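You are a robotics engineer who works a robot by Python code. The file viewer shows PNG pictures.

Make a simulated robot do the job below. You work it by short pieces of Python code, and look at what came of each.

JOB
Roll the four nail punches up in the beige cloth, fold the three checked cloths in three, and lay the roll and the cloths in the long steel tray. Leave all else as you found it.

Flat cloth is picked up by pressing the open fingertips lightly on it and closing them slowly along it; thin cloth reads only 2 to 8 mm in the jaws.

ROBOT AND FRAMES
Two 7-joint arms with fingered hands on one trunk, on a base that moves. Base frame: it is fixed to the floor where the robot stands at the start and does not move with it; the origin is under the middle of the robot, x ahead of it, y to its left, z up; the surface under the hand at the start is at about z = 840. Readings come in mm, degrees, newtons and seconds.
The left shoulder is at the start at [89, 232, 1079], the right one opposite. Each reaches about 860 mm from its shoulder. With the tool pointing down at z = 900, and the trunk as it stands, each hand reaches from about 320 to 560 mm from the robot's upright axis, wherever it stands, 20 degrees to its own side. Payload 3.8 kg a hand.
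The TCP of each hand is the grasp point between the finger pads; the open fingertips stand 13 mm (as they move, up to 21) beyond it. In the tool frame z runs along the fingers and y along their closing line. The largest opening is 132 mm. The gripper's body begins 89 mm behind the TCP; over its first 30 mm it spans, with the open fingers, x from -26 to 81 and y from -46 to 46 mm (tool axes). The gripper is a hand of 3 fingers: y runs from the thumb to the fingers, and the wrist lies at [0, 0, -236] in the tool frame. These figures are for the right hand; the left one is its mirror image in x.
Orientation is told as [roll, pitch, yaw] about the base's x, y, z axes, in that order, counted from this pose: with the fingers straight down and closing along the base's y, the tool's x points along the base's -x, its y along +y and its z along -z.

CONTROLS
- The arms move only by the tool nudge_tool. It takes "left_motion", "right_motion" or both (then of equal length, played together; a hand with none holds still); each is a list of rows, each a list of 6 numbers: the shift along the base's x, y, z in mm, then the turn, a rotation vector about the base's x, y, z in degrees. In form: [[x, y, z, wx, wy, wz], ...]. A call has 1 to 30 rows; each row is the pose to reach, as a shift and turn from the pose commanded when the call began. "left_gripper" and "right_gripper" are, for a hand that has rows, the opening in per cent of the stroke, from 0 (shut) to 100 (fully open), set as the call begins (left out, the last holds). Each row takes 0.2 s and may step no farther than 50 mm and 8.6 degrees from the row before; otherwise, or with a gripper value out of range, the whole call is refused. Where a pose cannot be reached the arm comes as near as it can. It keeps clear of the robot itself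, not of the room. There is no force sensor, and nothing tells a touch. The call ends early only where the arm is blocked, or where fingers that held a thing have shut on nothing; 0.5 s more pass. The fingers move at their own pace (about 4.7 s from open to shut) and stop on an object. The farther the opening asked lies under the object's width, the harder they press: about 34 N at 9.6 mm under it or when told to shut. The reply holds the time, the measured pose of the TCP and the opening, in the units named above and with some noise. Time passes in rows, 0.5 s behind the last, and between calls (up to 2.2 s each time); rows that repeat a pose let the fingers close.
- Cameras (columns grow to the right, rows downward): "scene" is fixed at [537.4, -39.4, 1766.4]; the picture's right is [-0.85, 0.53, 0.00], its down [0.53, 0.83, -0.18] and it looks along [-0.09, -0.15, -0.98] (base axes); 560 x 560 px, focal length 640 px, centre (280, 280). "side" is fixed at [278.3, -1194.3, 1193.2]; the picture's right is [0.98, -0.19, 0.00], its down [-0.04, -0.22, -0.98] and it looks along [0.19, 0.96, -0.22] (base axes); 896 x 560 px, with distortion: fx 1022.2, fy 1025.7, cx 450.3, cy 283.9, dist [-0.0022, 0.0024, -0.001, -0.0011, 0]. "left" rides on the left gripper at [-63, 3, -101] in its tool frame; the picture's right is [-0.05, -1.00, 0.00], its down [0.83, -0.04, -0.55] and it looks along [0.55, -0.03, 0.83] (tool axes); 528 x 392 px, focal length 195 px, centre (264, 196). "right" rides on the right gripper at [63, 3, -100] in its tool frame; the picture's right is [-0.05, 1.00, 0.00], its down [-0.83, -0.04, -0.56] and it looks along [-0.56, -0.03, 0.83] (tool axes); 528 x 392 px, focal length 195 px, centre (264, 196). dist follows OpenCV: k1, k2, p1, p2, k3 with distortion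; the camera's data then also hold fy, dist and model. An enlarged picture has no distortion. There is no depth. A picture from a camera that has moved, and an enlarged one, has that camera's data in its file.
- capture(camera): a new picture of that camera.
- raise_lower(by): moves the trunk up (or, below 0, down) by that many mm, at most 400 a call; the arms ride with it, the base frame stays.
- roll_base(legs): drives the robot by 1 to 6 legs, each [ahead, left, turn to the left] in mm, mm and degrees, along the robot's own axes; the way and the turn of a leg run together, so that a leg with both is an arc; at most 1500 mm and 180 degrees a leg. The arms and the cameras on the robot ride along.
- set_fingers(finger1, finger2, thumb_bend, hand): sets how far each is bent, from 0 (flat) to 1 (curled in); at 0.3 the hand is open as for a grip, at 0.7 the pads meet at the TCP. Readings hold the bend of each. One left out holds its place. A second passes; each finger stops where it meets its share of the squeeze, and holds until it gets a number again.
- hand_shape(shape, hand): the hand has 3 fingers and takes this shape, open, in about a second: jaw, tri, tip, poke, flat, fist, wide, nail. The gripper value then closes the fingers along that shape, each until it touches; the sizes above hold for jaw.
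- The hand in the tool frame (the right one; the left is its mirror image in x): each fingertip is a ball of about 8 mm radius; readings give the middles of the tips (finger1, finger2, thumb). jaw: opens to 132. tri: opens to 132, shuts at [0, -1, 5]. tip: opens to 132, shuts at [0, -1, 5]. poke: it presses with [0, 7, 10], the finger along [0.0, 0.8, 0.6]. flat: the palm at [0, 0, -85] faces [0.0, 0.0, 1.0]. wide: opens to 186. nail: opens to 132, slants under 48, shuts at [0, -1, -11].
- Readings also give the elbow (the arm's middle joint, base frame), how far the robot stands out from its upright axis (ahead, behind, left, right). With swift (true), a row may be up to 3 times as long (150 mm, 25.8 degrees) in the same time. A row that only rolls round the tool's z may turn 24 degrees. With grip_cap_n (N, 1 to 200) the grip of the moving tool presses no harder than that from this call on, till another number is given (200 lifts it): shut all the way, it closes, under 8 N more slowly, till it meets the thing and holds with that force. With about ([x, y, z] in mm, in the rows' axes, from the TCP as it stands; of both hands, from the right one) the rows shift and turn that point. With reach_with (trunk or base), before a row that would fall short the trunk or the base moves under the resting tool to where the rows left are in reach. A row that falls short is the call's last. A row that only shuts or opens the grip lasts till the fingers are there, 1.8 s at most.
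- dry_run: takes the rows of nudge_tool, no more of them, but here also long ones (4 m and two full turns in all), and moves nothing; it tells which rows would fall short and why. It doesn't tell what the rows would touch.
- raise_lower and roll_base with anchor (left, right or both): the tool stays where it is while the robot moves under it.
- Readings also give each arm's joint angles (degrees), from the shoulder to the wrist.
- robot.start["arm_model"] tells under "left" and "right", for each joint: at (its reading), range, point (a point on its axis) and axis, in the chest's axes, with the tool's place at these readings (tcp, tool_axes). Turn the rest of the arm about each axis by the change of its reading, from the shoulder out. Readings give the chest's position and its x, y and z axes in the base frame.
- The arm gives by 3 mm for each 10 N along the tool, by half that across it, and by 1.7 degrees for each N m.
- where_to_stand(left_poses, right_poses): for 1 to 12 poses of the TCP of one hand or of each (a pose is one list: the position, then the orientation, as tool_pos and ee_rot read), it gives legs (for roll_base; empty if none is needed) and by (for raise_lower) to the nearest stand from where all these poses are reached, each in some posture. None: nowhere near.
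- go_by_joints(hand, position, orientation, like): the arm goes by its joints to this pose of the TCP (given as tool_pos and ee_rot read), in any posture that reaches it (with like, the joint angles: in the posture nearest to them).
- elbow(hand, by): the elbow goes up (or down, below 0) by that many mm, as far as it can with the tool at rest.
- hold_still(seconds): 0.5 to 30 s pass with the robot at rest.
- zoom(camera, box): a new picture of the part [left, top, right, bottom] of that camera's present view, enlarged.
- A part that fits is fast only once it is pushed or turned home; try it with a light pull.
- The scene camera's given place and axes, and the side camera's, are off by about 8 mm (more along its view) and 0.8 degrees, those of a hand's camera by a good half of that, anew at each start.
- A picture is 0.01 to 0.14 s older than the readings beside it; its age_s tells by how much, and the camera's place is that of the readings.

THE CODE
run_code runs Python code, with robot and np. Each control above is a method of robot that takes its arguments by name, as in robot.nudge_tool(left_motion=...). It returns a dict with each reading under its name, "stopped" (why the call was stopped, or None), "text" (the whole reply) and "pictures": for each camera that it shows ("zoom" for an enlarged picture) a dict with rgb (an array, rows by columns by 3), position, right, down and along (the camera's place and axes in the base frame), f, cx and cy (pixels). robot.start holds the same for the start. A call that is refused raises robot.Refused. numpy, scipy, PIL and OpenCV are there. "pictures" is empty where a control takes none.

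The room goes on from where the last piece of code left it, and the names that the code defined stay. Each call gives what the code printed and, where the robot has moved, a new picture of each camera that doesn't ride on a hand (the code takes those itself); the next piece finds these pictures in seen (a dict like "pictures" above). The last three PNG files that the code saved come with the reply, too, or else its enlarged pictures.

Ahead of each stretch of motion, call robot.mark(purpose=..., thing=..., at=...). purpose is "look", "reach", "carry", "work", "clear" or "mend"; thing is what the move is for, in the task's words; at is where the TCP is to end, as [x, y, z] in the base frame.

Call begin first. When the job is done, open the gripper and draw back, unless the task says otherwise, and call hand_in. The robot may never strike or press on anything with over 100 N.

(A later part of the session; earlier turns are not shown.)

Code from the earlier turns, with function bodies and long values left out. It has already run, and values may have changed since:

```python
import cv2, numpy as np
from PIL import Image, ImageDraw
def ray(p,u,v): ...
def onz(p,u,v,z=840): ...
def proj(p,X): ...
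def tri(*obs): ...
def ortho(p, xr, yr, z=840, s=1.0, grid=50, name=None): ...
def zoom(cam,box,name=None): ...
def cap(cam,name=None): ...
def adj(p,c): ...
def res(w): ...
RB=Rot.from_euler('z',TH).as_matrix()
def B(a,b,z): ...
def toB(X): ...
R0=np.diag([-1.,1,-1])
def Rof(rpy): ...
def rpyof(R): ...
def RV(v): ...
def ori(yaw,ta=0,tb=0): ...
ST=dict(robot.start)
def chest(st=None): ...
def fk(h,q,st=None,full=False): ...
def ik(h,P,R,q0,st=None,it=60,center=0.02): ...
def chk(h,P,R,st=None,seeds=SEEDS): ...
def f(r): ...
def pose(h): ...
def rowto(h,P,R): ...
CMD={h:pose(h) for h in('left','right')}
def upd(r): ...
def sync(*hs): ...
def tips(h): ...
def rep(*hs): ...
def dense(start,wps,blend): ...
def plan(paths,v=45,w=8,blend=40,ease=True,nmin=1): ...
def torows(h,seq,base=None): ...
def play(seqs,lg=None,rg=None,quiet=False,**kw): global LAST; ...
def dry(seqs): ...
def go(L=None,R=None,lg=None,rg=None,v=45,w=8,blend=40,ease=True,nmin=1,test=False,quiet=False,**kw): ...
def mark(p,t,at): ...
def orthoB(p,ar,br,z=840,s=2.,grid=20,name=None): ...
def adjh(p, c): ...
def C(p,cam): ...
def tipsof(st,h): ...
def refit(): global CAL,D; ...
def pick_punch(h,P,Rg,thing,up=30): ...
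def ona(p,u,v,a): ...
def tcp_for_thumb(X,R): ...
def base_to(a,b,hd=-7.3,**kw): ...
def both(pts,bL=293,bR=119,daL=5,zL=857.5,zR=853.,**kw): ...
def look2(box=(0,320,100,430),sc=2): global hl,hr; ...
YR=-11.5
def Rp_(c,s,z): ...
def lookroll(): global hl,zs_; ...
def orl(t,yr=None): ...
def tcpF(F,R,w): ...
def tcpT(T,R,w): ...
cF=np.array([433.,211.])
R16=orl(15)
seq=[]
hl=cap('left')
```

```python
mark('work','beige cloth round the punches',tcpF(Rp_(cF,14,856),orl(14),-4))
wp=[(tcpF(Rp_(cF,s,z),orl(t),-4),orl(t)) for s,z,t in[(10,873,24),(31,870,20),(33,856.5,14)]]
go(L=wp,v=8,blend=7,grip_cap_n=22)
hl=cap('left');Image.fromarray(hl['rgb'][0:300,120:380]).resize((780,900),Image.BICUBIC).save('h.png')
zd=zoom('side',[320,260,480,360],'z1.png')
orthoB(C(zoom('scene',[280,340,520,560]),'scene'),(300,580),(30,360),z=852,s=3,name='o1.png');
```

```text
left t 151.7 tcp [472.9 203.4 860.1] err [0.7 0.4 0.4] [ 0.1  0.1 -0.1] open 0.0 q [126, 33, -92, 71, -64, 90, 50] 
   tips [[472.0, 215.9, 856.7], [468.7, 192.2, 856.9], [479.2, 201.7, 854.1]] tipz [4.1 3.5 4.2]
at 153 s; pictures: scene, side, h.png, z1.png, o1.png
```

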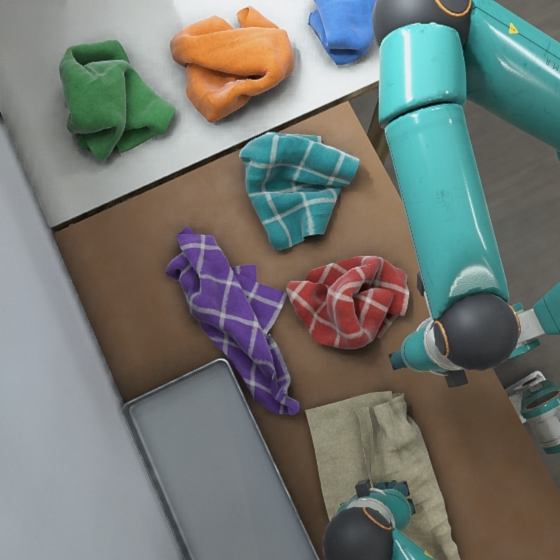

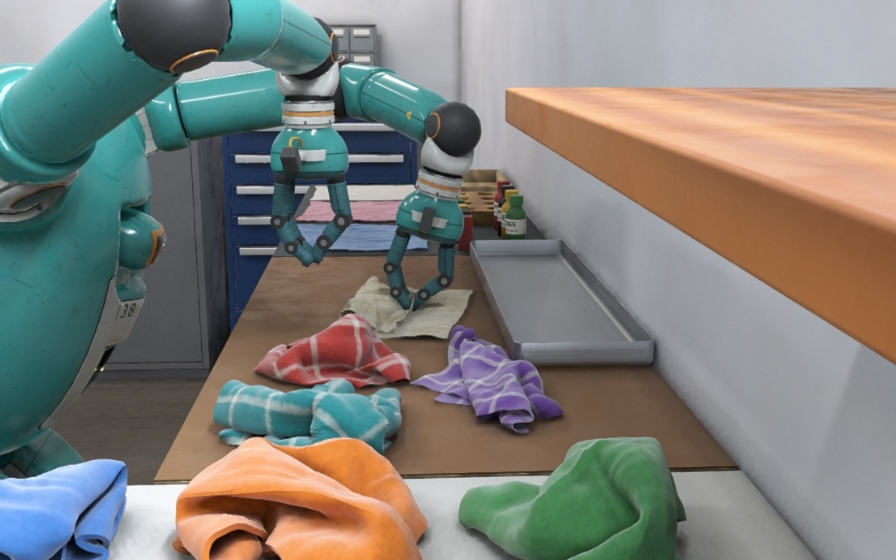

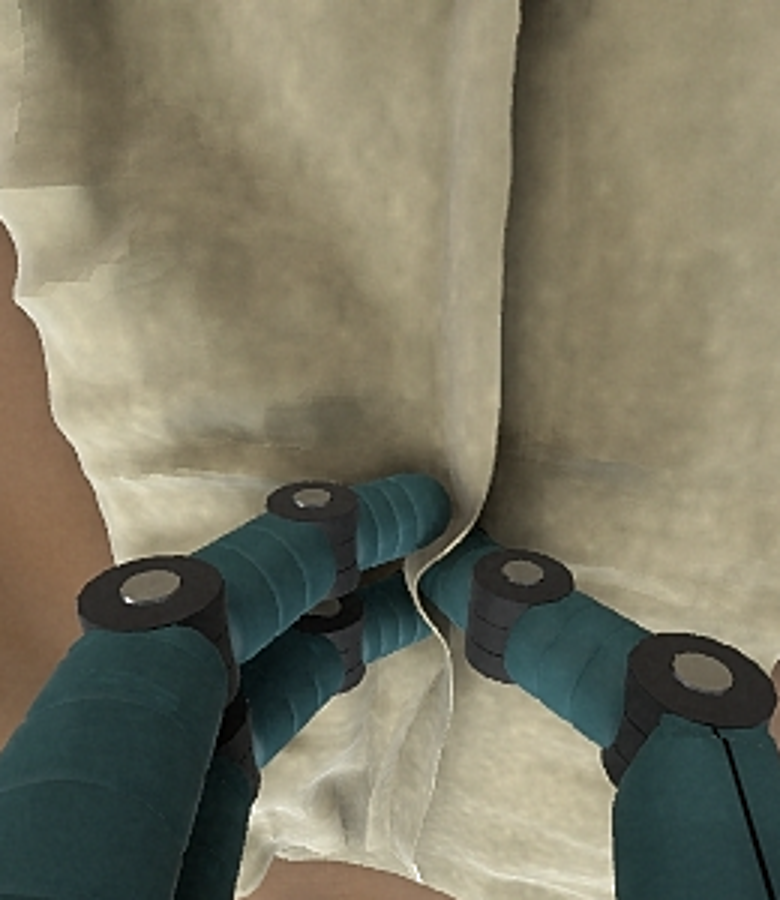

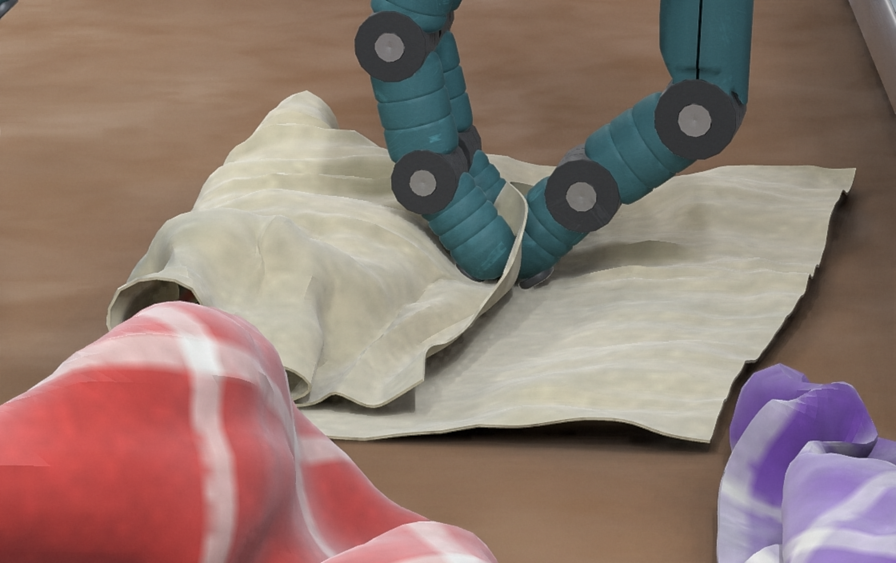

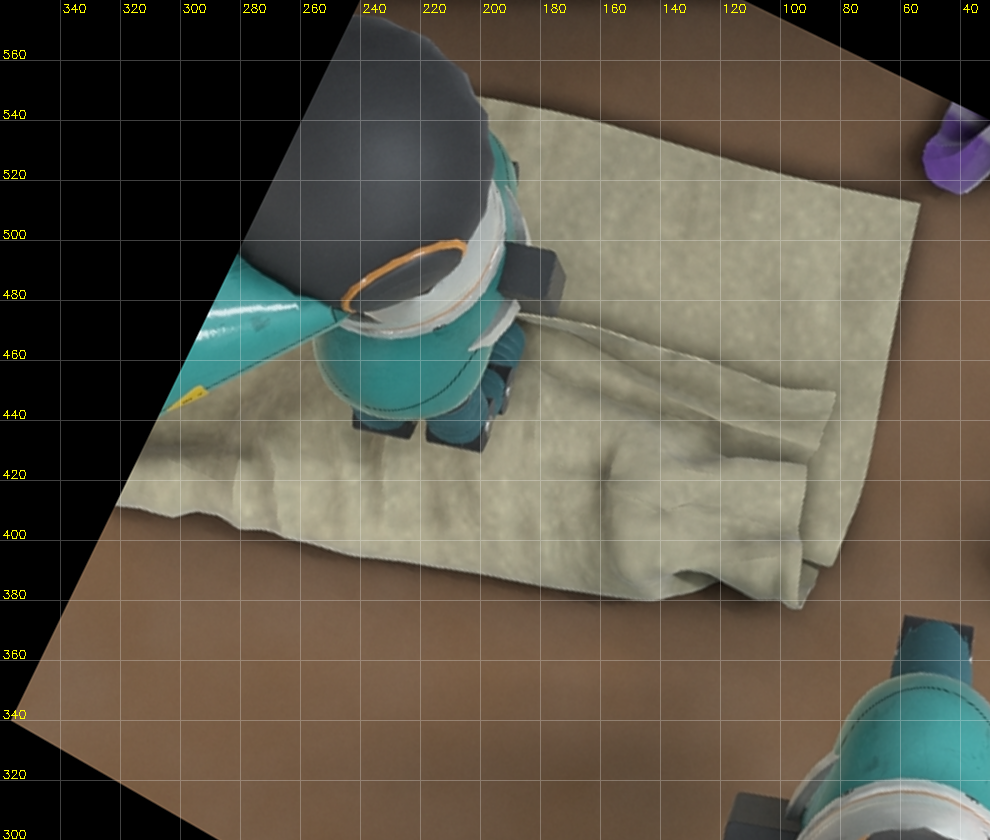

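```python
cB=np.array([421.,213.])     # middle of the bundle
R0r=orl(0)
mark('reach','roll of punches',Rp_(cB,0,861))
go(L=[(tcpF(Rp_(cF,36,860),orl(10),14),orl(10)),(Rp_(cB,58,886),orl(5)),(Rp_(cB,2,888),R0r)],lg=72,v=9,blend=12)
hl=cap('left');Image.fromarray(hl['rgb'][0:300,90:440]).resize((875,750),Image.BICUBIC).save('h.png')
zd=zoom('side',[320,260,480,360],'z1.png')
orthoB(C(hl,'left'),(340,560),(100,350),z=852,s=3,name='o1.png');
```

```text
left t 155.9 tcp [423.4 213.1 888.1] err [0.4 0.5 0.1] [ 0.   0.2 -0.1] open 72.4 q [133, 45, -93, 101, -72, 77, 69] 
   tips [[382.9, 234.2, 882.8], [377.8, 210.2, 883.4], [467.5, 203.3, 884.4]] tipz [5.5 4.9 3.5]
at 156 s; pictures: scene, side, h.png, z1.png, o1.png
```

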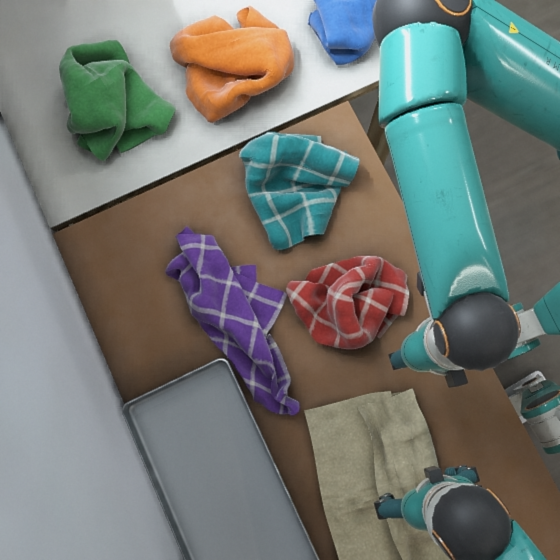

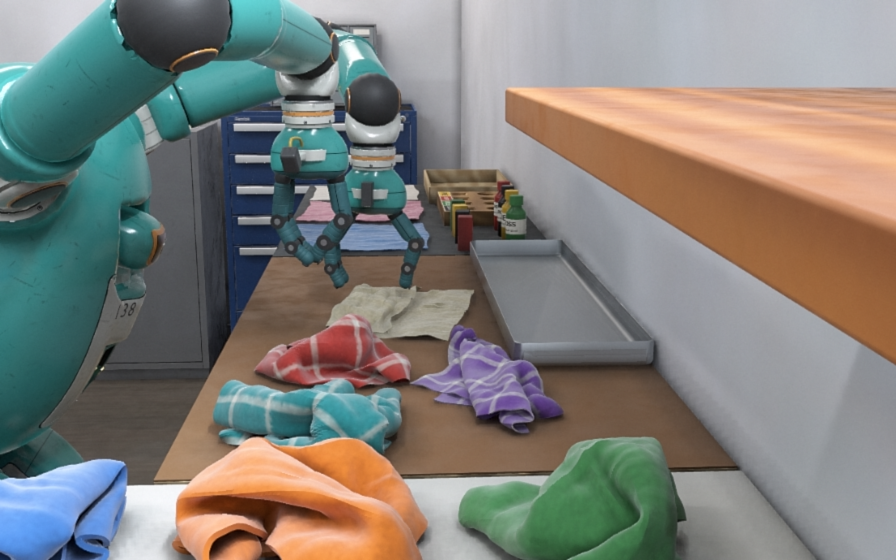

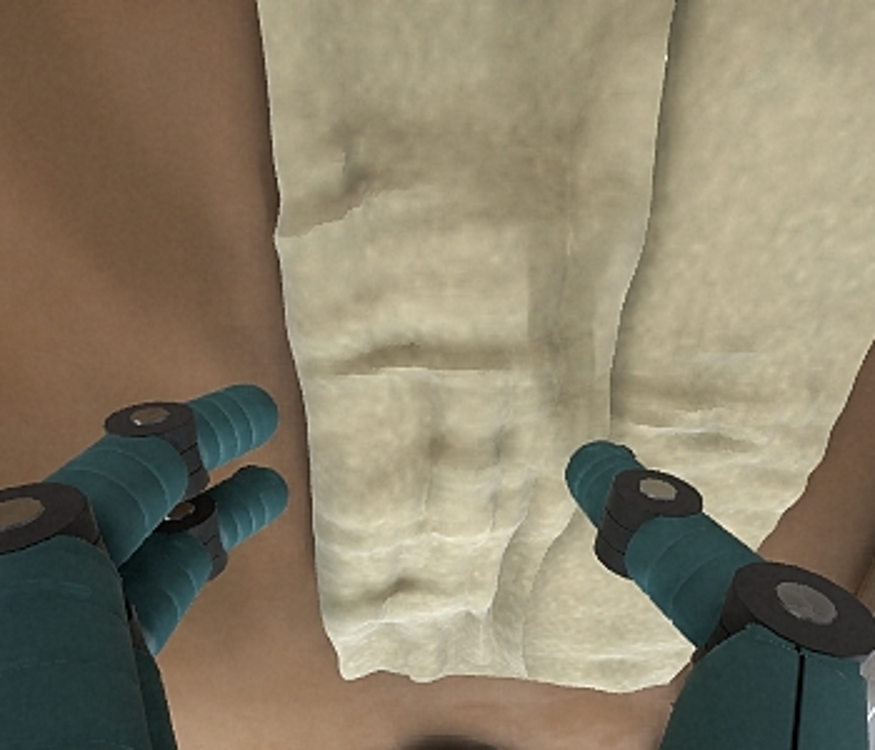

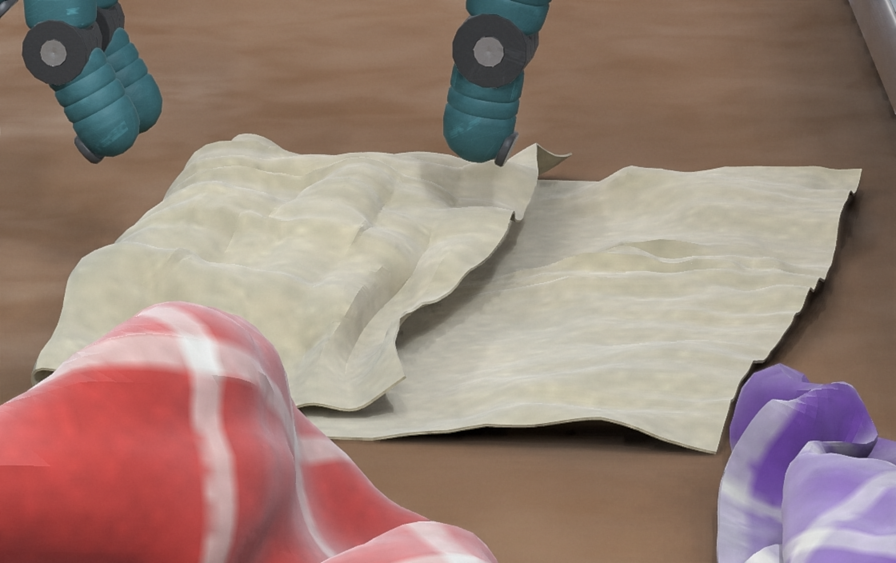

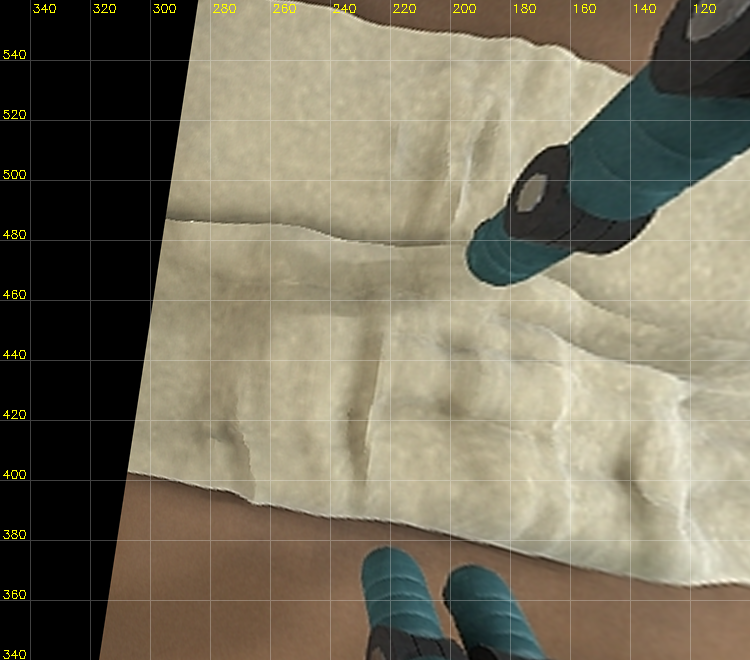

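```python
Rm=orl(-1.5)
go(L=[(Rp_(cB,-4,875),Rm),(Rp_(cB,-4,858.5),Rm)],v=10,blend=6)
play({'left':[(Rp_(cB,s,858.5),Rm) for s in(-5,-7,-9,-11,-12,-12)]},lg=22,grip_cap_n=12)
hl=cap('left');Image.fromarray(hl['rgb'][0:300,90:440]).resize((875,750),Image.BICUBIC).save('h.png')
zd=zoom('side',[310,260,470,360],'z1.png')
orthoB(C(zoom('scene',[280,340,520,560]),'scene'),(300,580),(30,360),z=852,s=3,name='o1.png');
```

```text
left t 159.8 tcp [417.4 214.4 858.7] err [0.4 0.6 0.2] [ 0.2  0.1 -0.1] open 72.4 q [131, 45, -94, 104, -77, 74, 72] 
   tips [[377.2, 235.4, 852.2], [372.1, 211.5, 852.7], [461.6, 204.5, 856.3]] tipz [5.5 4.9 3.5]
left t 162.3 tcp [410.  215.5 859.1] err [0.8 0.2 0.6] [ 0.2 -0.  -0.1] open 30.9 q [131, 45, -94, 106, -77, 74, 74] 
   tips [[391.5, 232.1, 854.3], [389.4, 206.8, 855.1], [430.0, 211.2, 857.6]] tipz [4.3 3.5 2. ]
at 163 s; pictures: scene, side, h.png, z1.png, o1.png
```

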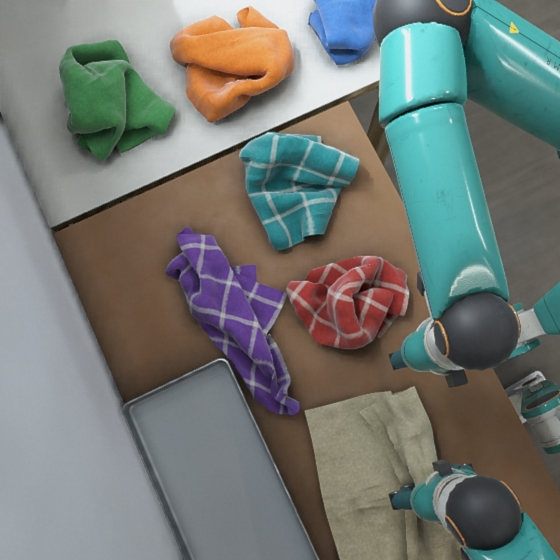

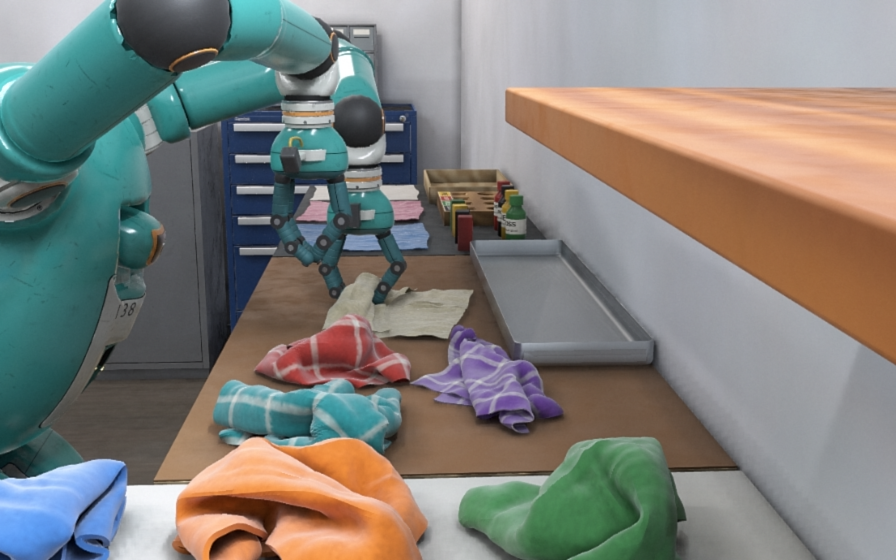

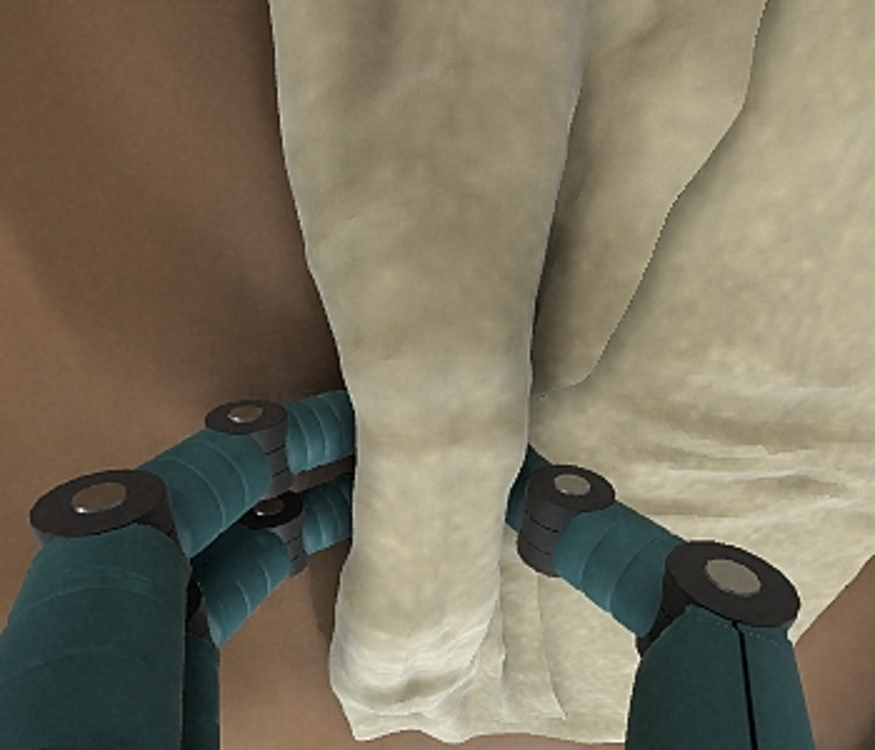

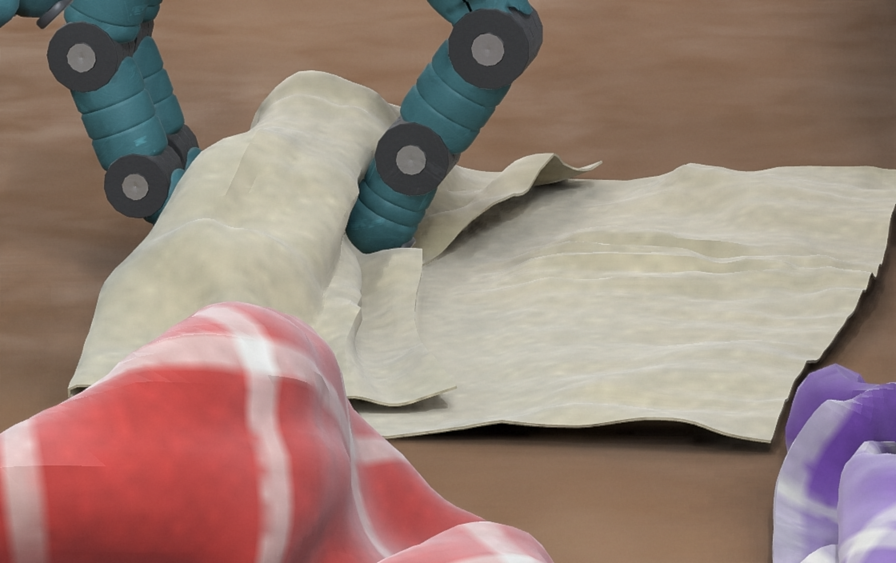

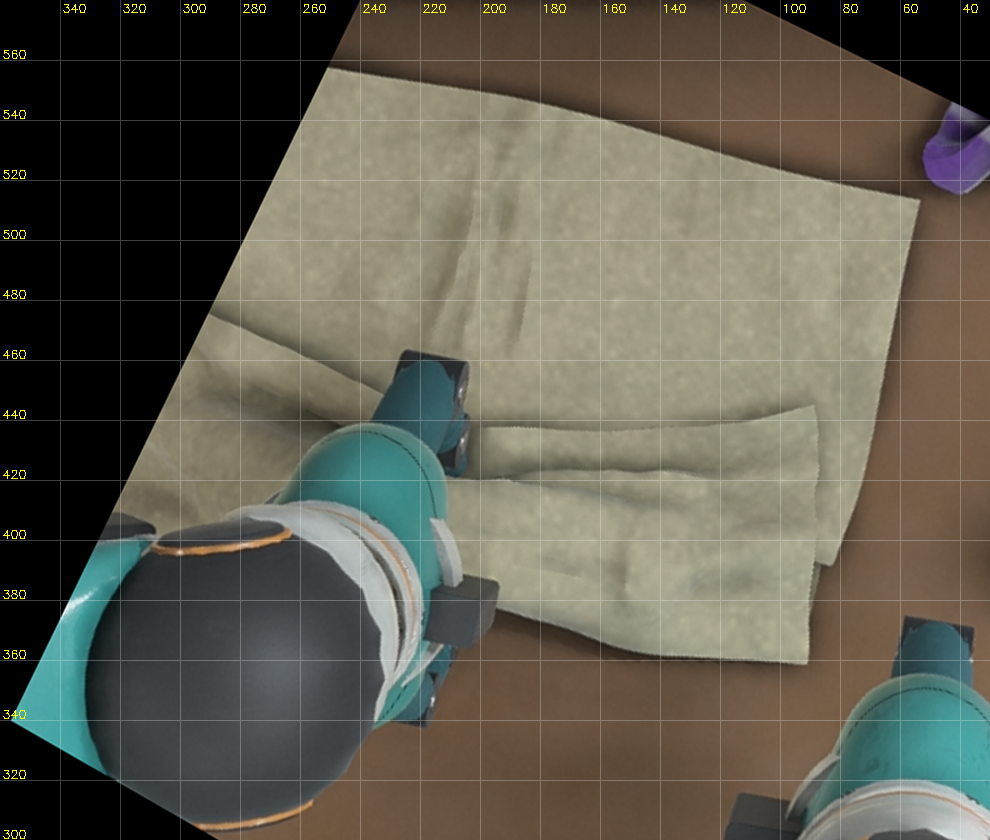

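```python
def tcp_tip(X,R,which):
    ft=np.array(ST['left_fingertips']);v=ft[2] if which=='T' else ft[:2].mean(0)
    return X-R@v
mark('work','roll of punches',B(345,212,868))
wp=[]
for a,b,z,t,y in[(420,211.5,859,2,-10),(385,212,859,14,-4),(358,212,857,28,0),(360,212,855.5,38,0)]:
    R=orl(t,y);wp.append((tcp_tip(B(a,b,z),R,'T'),R))
go(L=wp,v=12,w=5,blend=10)
YR=0;e_=np.array([1.,0])
def lookroll(sb=(270,250,450,365)):
    global hl
    hl=cap('left');Image.fromarray(hl['rgb'][0:320,90:440]).resize((875,800),Image.BICUBIC).save('h.png')
    zoom('side',sb,'z1.png')
    orthoB(C(zoom('scene',[300,320,560,560]),'scene'),(270,560),(30,360),z=852,s=3,name='o1.png')
lookroll()
```

```text
left t 165.9 tcp [346.  212.6 869.9] err [0.8 0.4 0.3] [-0.1  0.2  0.1] open 15.6 q [122, 39, -90, 85, -44, 92, 67] 
   tips [[330.1, 225.1, 876.1], [330.9, 199.9, 874.6], [358.0, 212.2, 855.2]] tipz [4.9 5.7 4.1]
at 167 s; pictures: scene, side, h.png, z1.png, o1.png
```

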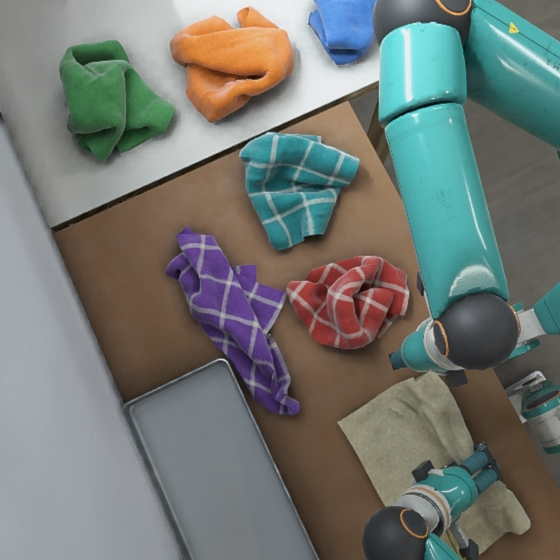

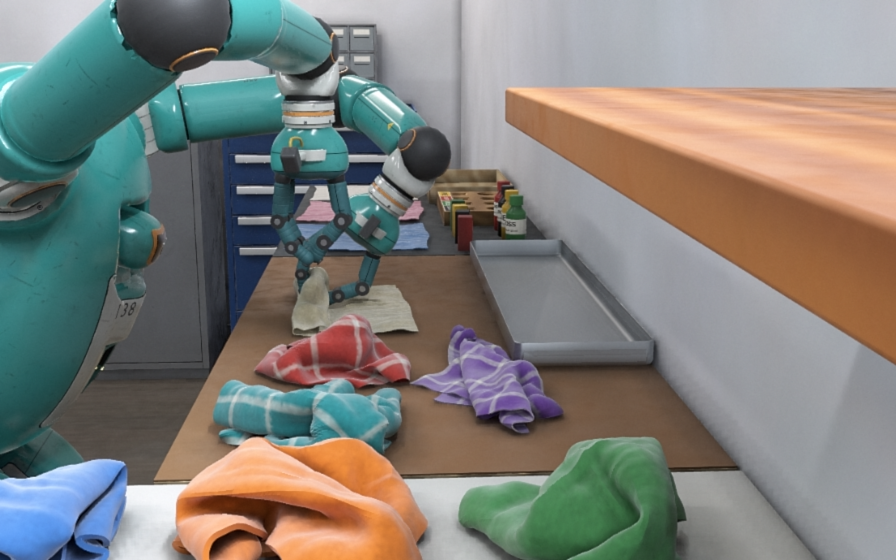

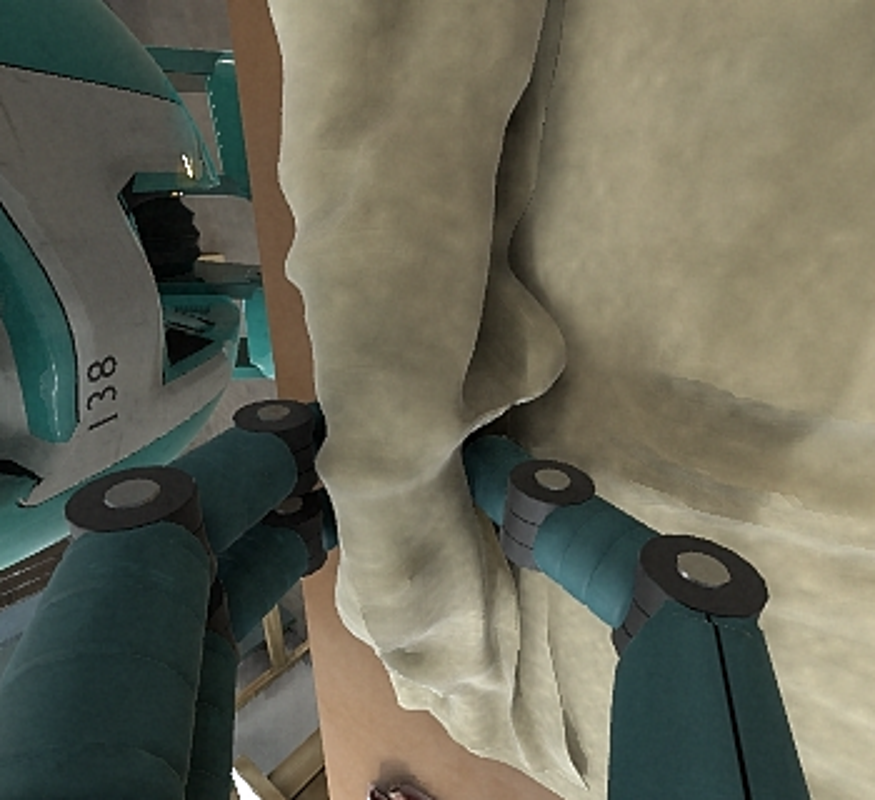

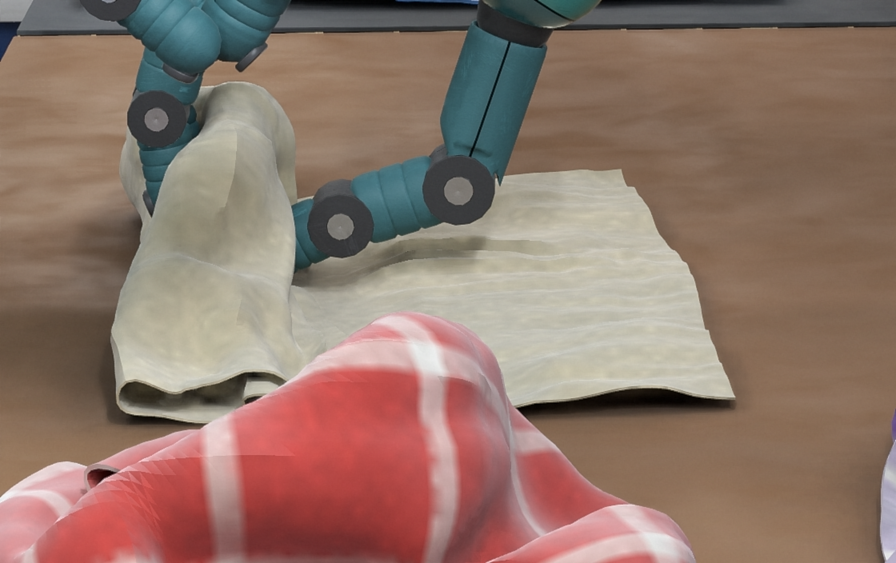

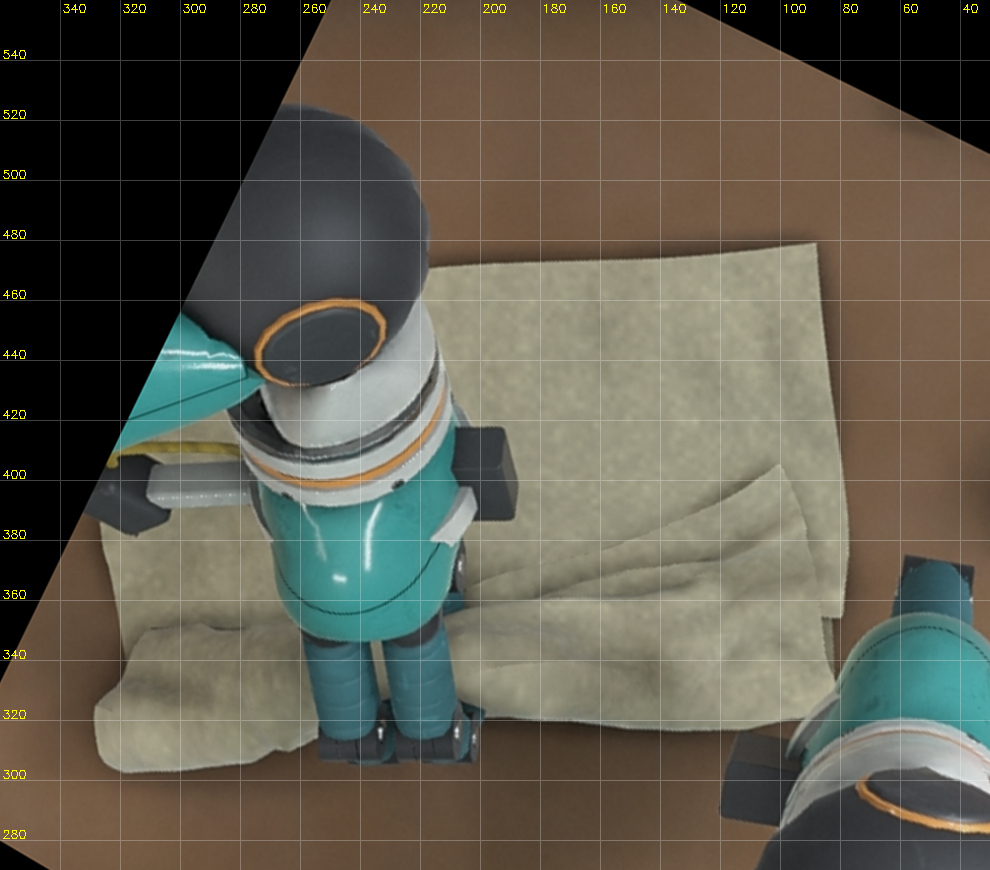

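```python
def FT(F,T,b=212):
    d=np.array(T,float)-F;t=np.degrees(np.arctan2(-d[1],d[0]));R=orl(t,0);m=(np.array(F,float)+T)/2
    return (B(m[0],b,m[1])-R@np.array([0,0,4.6]),R),np.linalg.norm(d)-16
wp=[FT(F,T) for F,T in[((336,875),(373,856)),((349,880),(391,856.5)),((366,882),(407,857))]]
print([round(w,1) for _,w in wp])
mark('work','roll of punches',wp[-1][0][0])
go(L=[p for p,_ in wp],lg=32,v=6,w=5,blend=6)
lookroll()
```

```text
[np.float64(25.6), np.float64(32.1), np.float64(32.0)]
left t 169.5 tcp [389.  212.2 873.3] err [ 0.1  0.2 -0.1] [-0.2 -0.2  0.1] open 32.1 q [124, 38, -90, 79, -49, 92, 64] 
   tips [[365.2, 224.1, 881.9], [365.9, 200.2, 881.6], [408.1, 212.0, 857.4]] tipz [4.9 4.9 3.7]
at 171 s; pictures: scene, side, h.png, z1.png, o1.png
```

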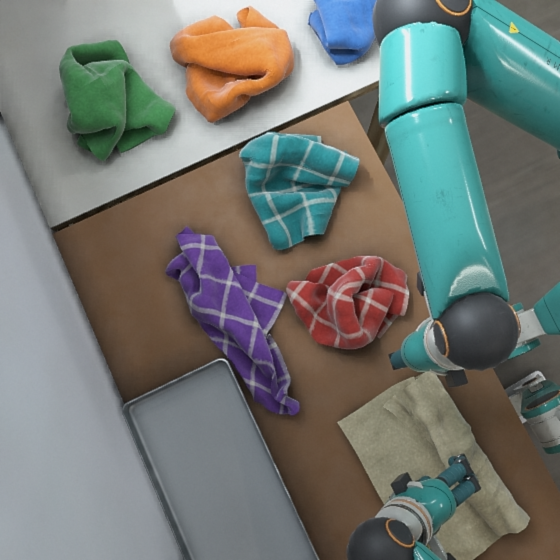

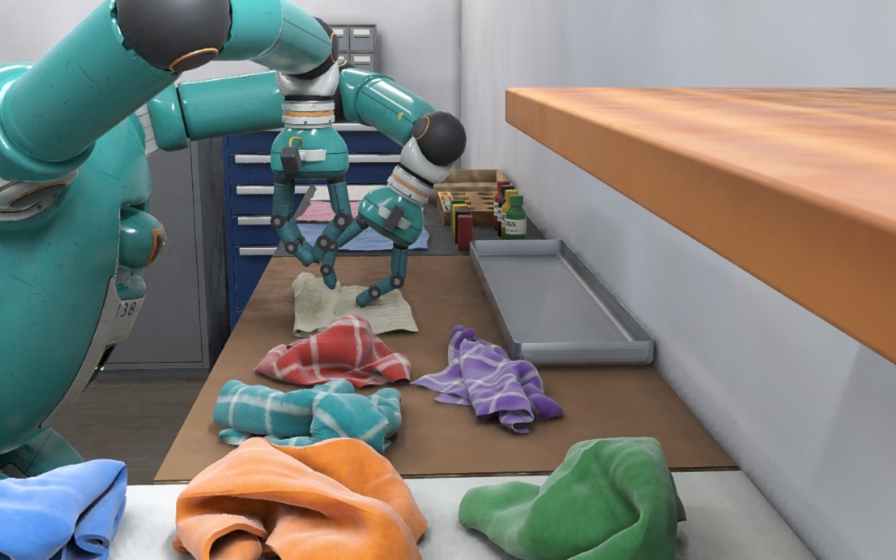

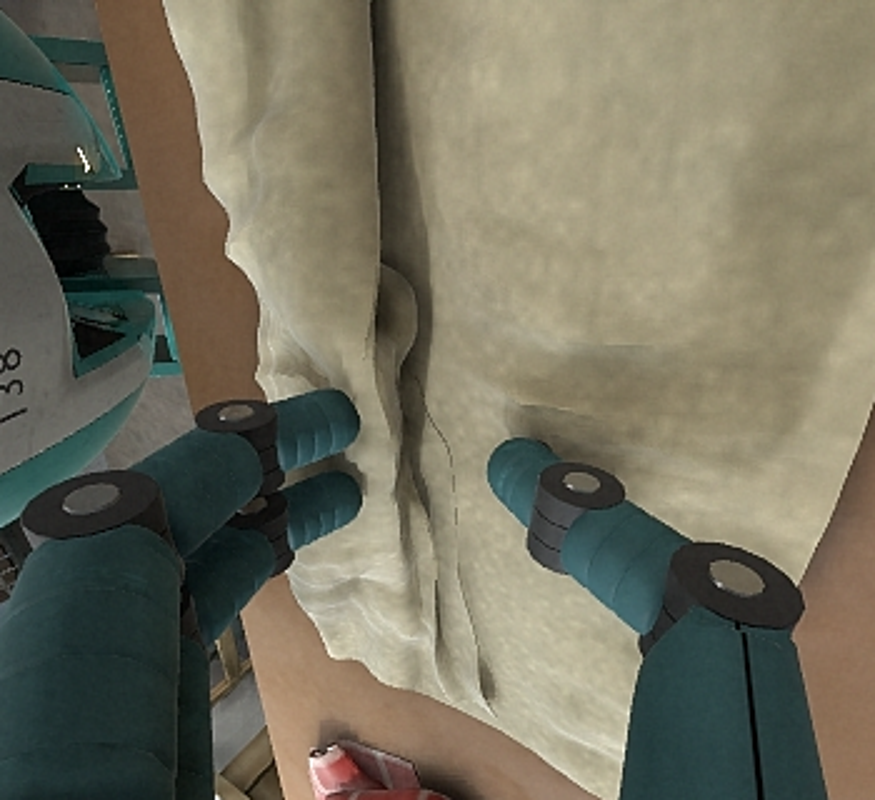

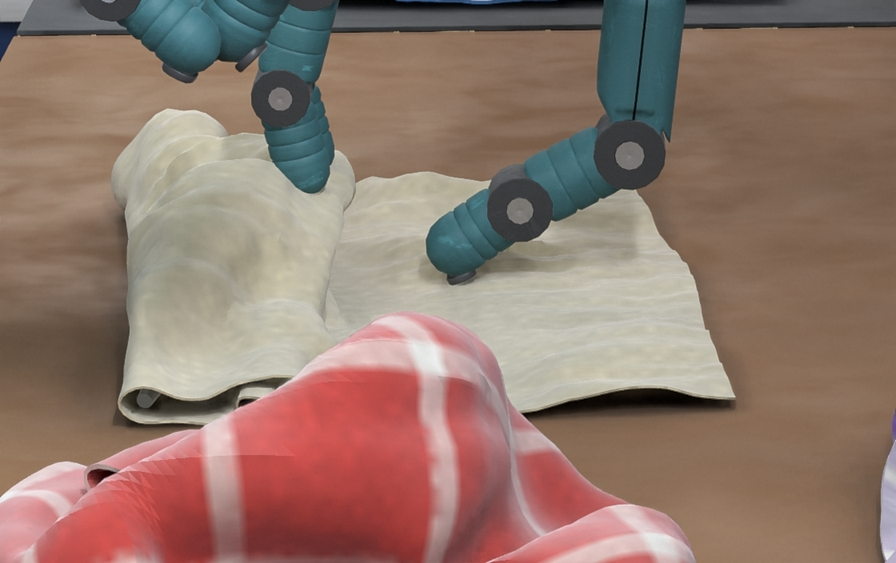

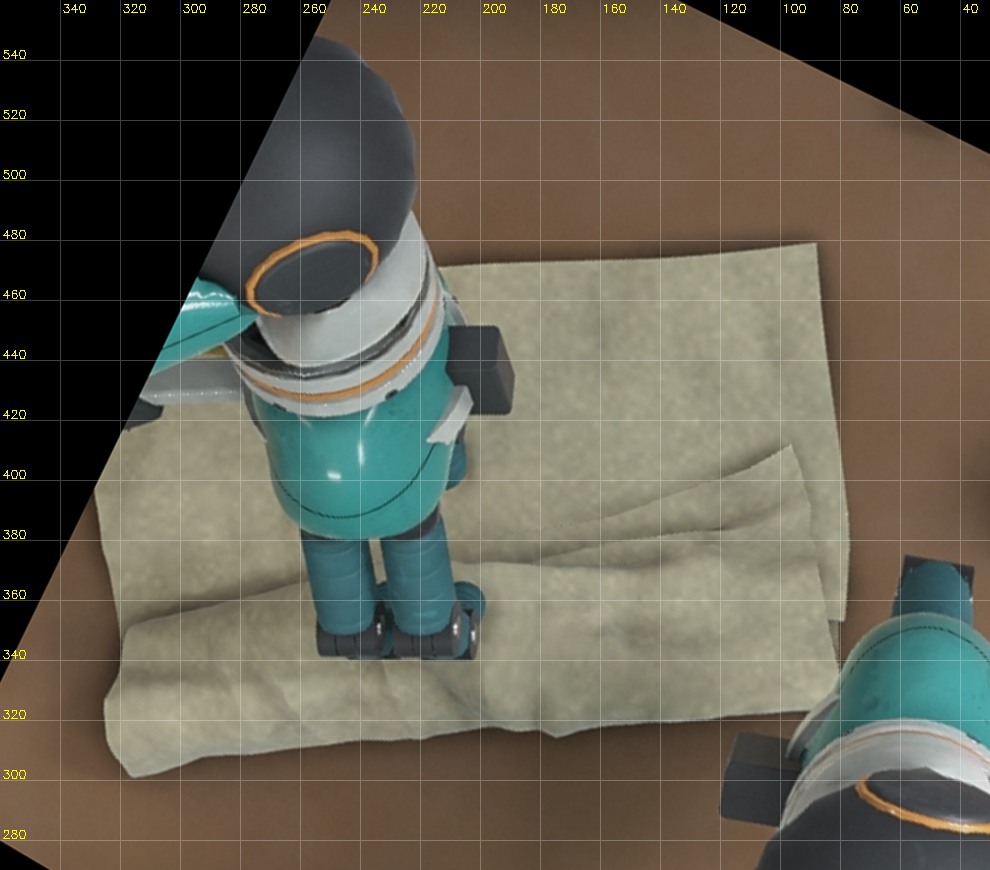

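```python
Rq=ori(90)
mark('reach','roll of punches',B(328,210,860))
go(L=[(B(385,212,895),orl(20,0)),(B(345,211,915),Rq)],v=20,blend=15,quiet=True)
upd(robot.hand_shape(shape='nail',hand='left'))
go(L=[(B(330,210,905),ori(92)),(B(328,210,880),ori(92))],lg=2,v=2.6,blend=10,grip_cap_n=10)
print(ST['left_fingertips'])
lookroll()
```

```text
left t 177.5 tcp [329.1 210.7 880.2] err [1.1 0.7 0.2] [-0.1 -0.1  0. ] open 28.6 q [138, 46, -95, 120, -73, 71, 100] 
   tips [[312.2, 222.0, 891.2], [307.6, 198.4, 891.3], [355.6, 211.7, 892.1]] tipz [-11.  -11.1 -11.9]
[[-11.8, 16.5, -11.0], [11.6, 21.9, -11.1], [0.0, -26.5, -11.9]]
at 179 s; pictures: scene, side, h.png, z1.png, o1.png
```

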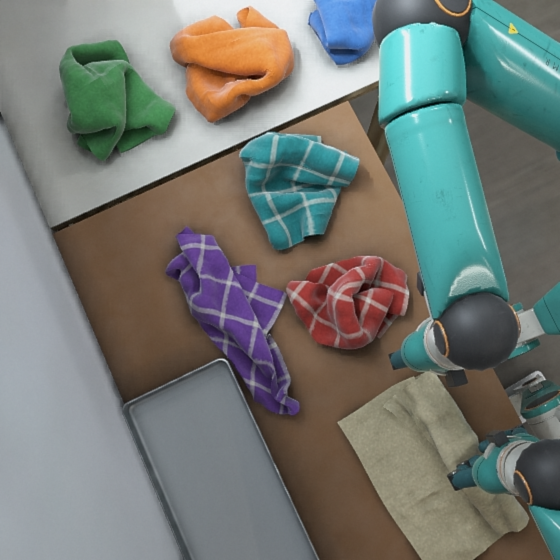

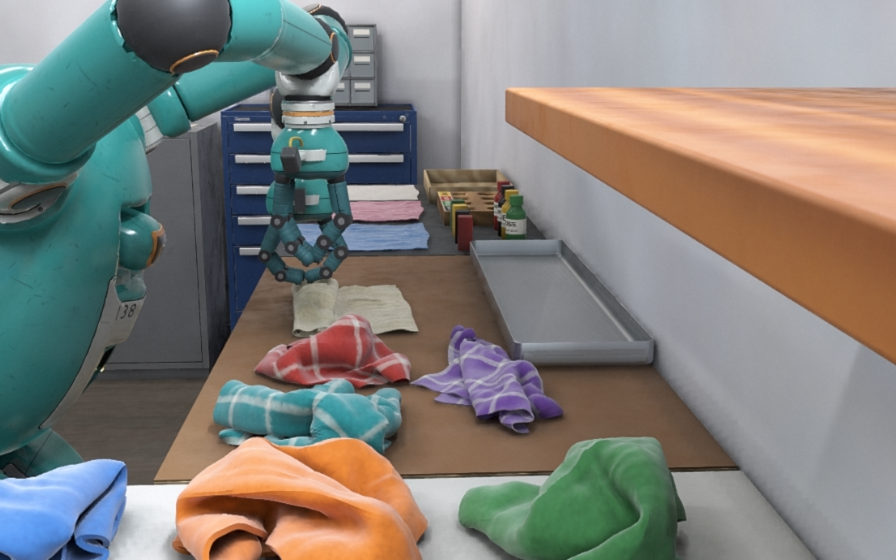

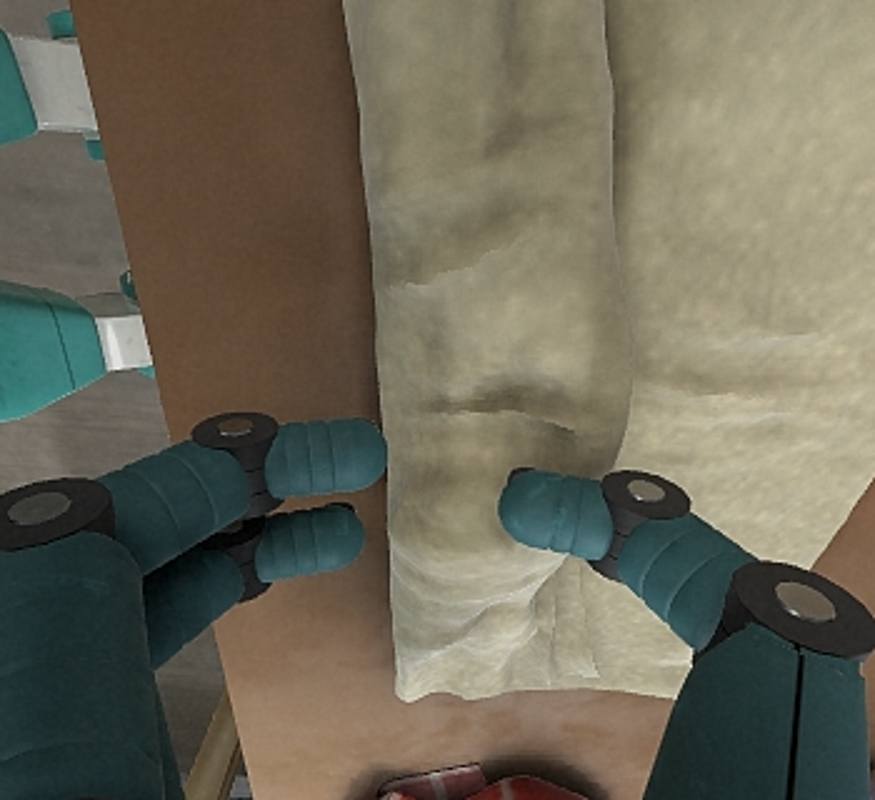

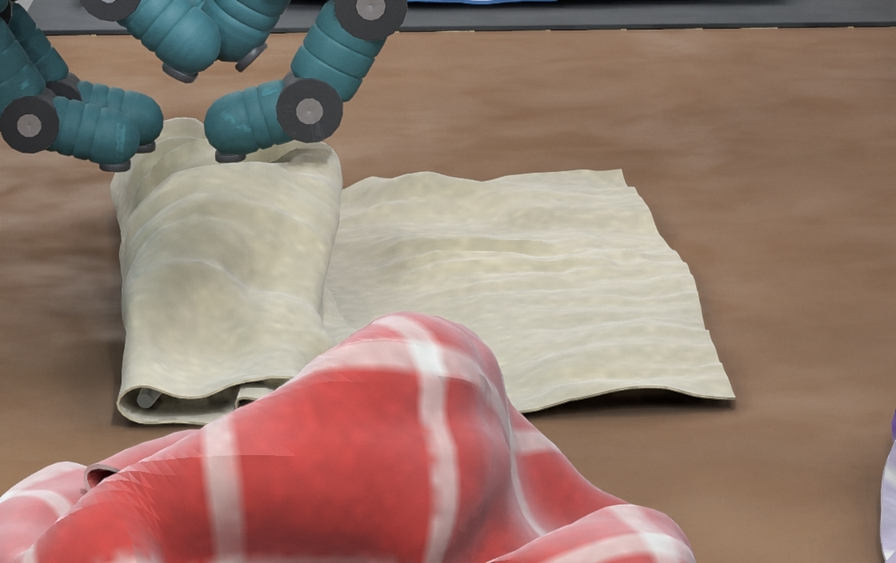

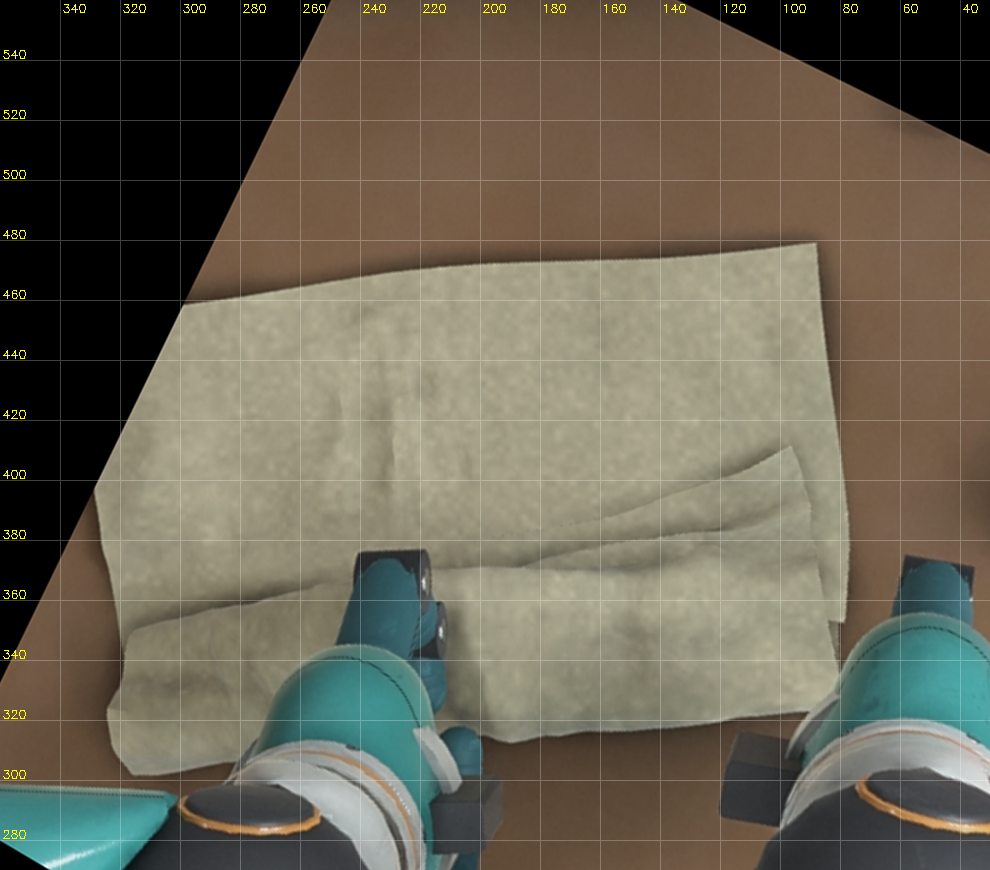

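```python
Rn=ori(93.5)
z=862
go(L=[(B(327,210,z),Rn)],v=8)
while ST['left_tool_pos'][2]-z<0.9 and z>852:
    z-=3;play({'left':[(B(327,210,z),Rn)]})
print(z,ST['left_fingertips'])
lookroll()
```

```text
left t 181.9 tcp [327.7 210.1 861.7] err [ 0.7  0.1 -0.3] [-0.1 -0.1 -0.1] open 0.0 q [137, 45, -96, 120, -75, 69, 102] 
   tips [[325.5, 222.0, 874.3], [325.6, 198.3, 873.7], [334.1, 209.8, 874.9]] tipz [-12.6 -12.  -13.2]
left t 182.5 tcp [327.5 210.2 859.7] err [0.5 0.2 0.7] [-0.1 -0.2 -0.1] open 0.0 q [137, 45, -96, 120, -76, 69, 103] 
   tips [[325.4, 222.0, 872.3], [325.5, 198.4, 871.7], [333.9, 209.9, 872.9]] tipz [-12.6 -12.  -13.2]
left t 183.1 tcp [327.6 210.2 857.8] err [0.6 0.2 1.8] [-0.2 -0.3  0. ] open 0.0 q [136, 45, -96, 120, -76, 69, 103] 
   tips [[325.4, 222.1, 870.4], [325.6, 198.4, 869.8], [332.5, 211.2, 871.4]] tipz [-12.6 -12.  -13.6]
856 [[-11.9, 1.4, -12.6], [11.7, 2.7, -12.0], [-0.6, -5.0, -13.6]]
at 184 s; pictures: scene, side, h.png, z1.png, o1.png
```

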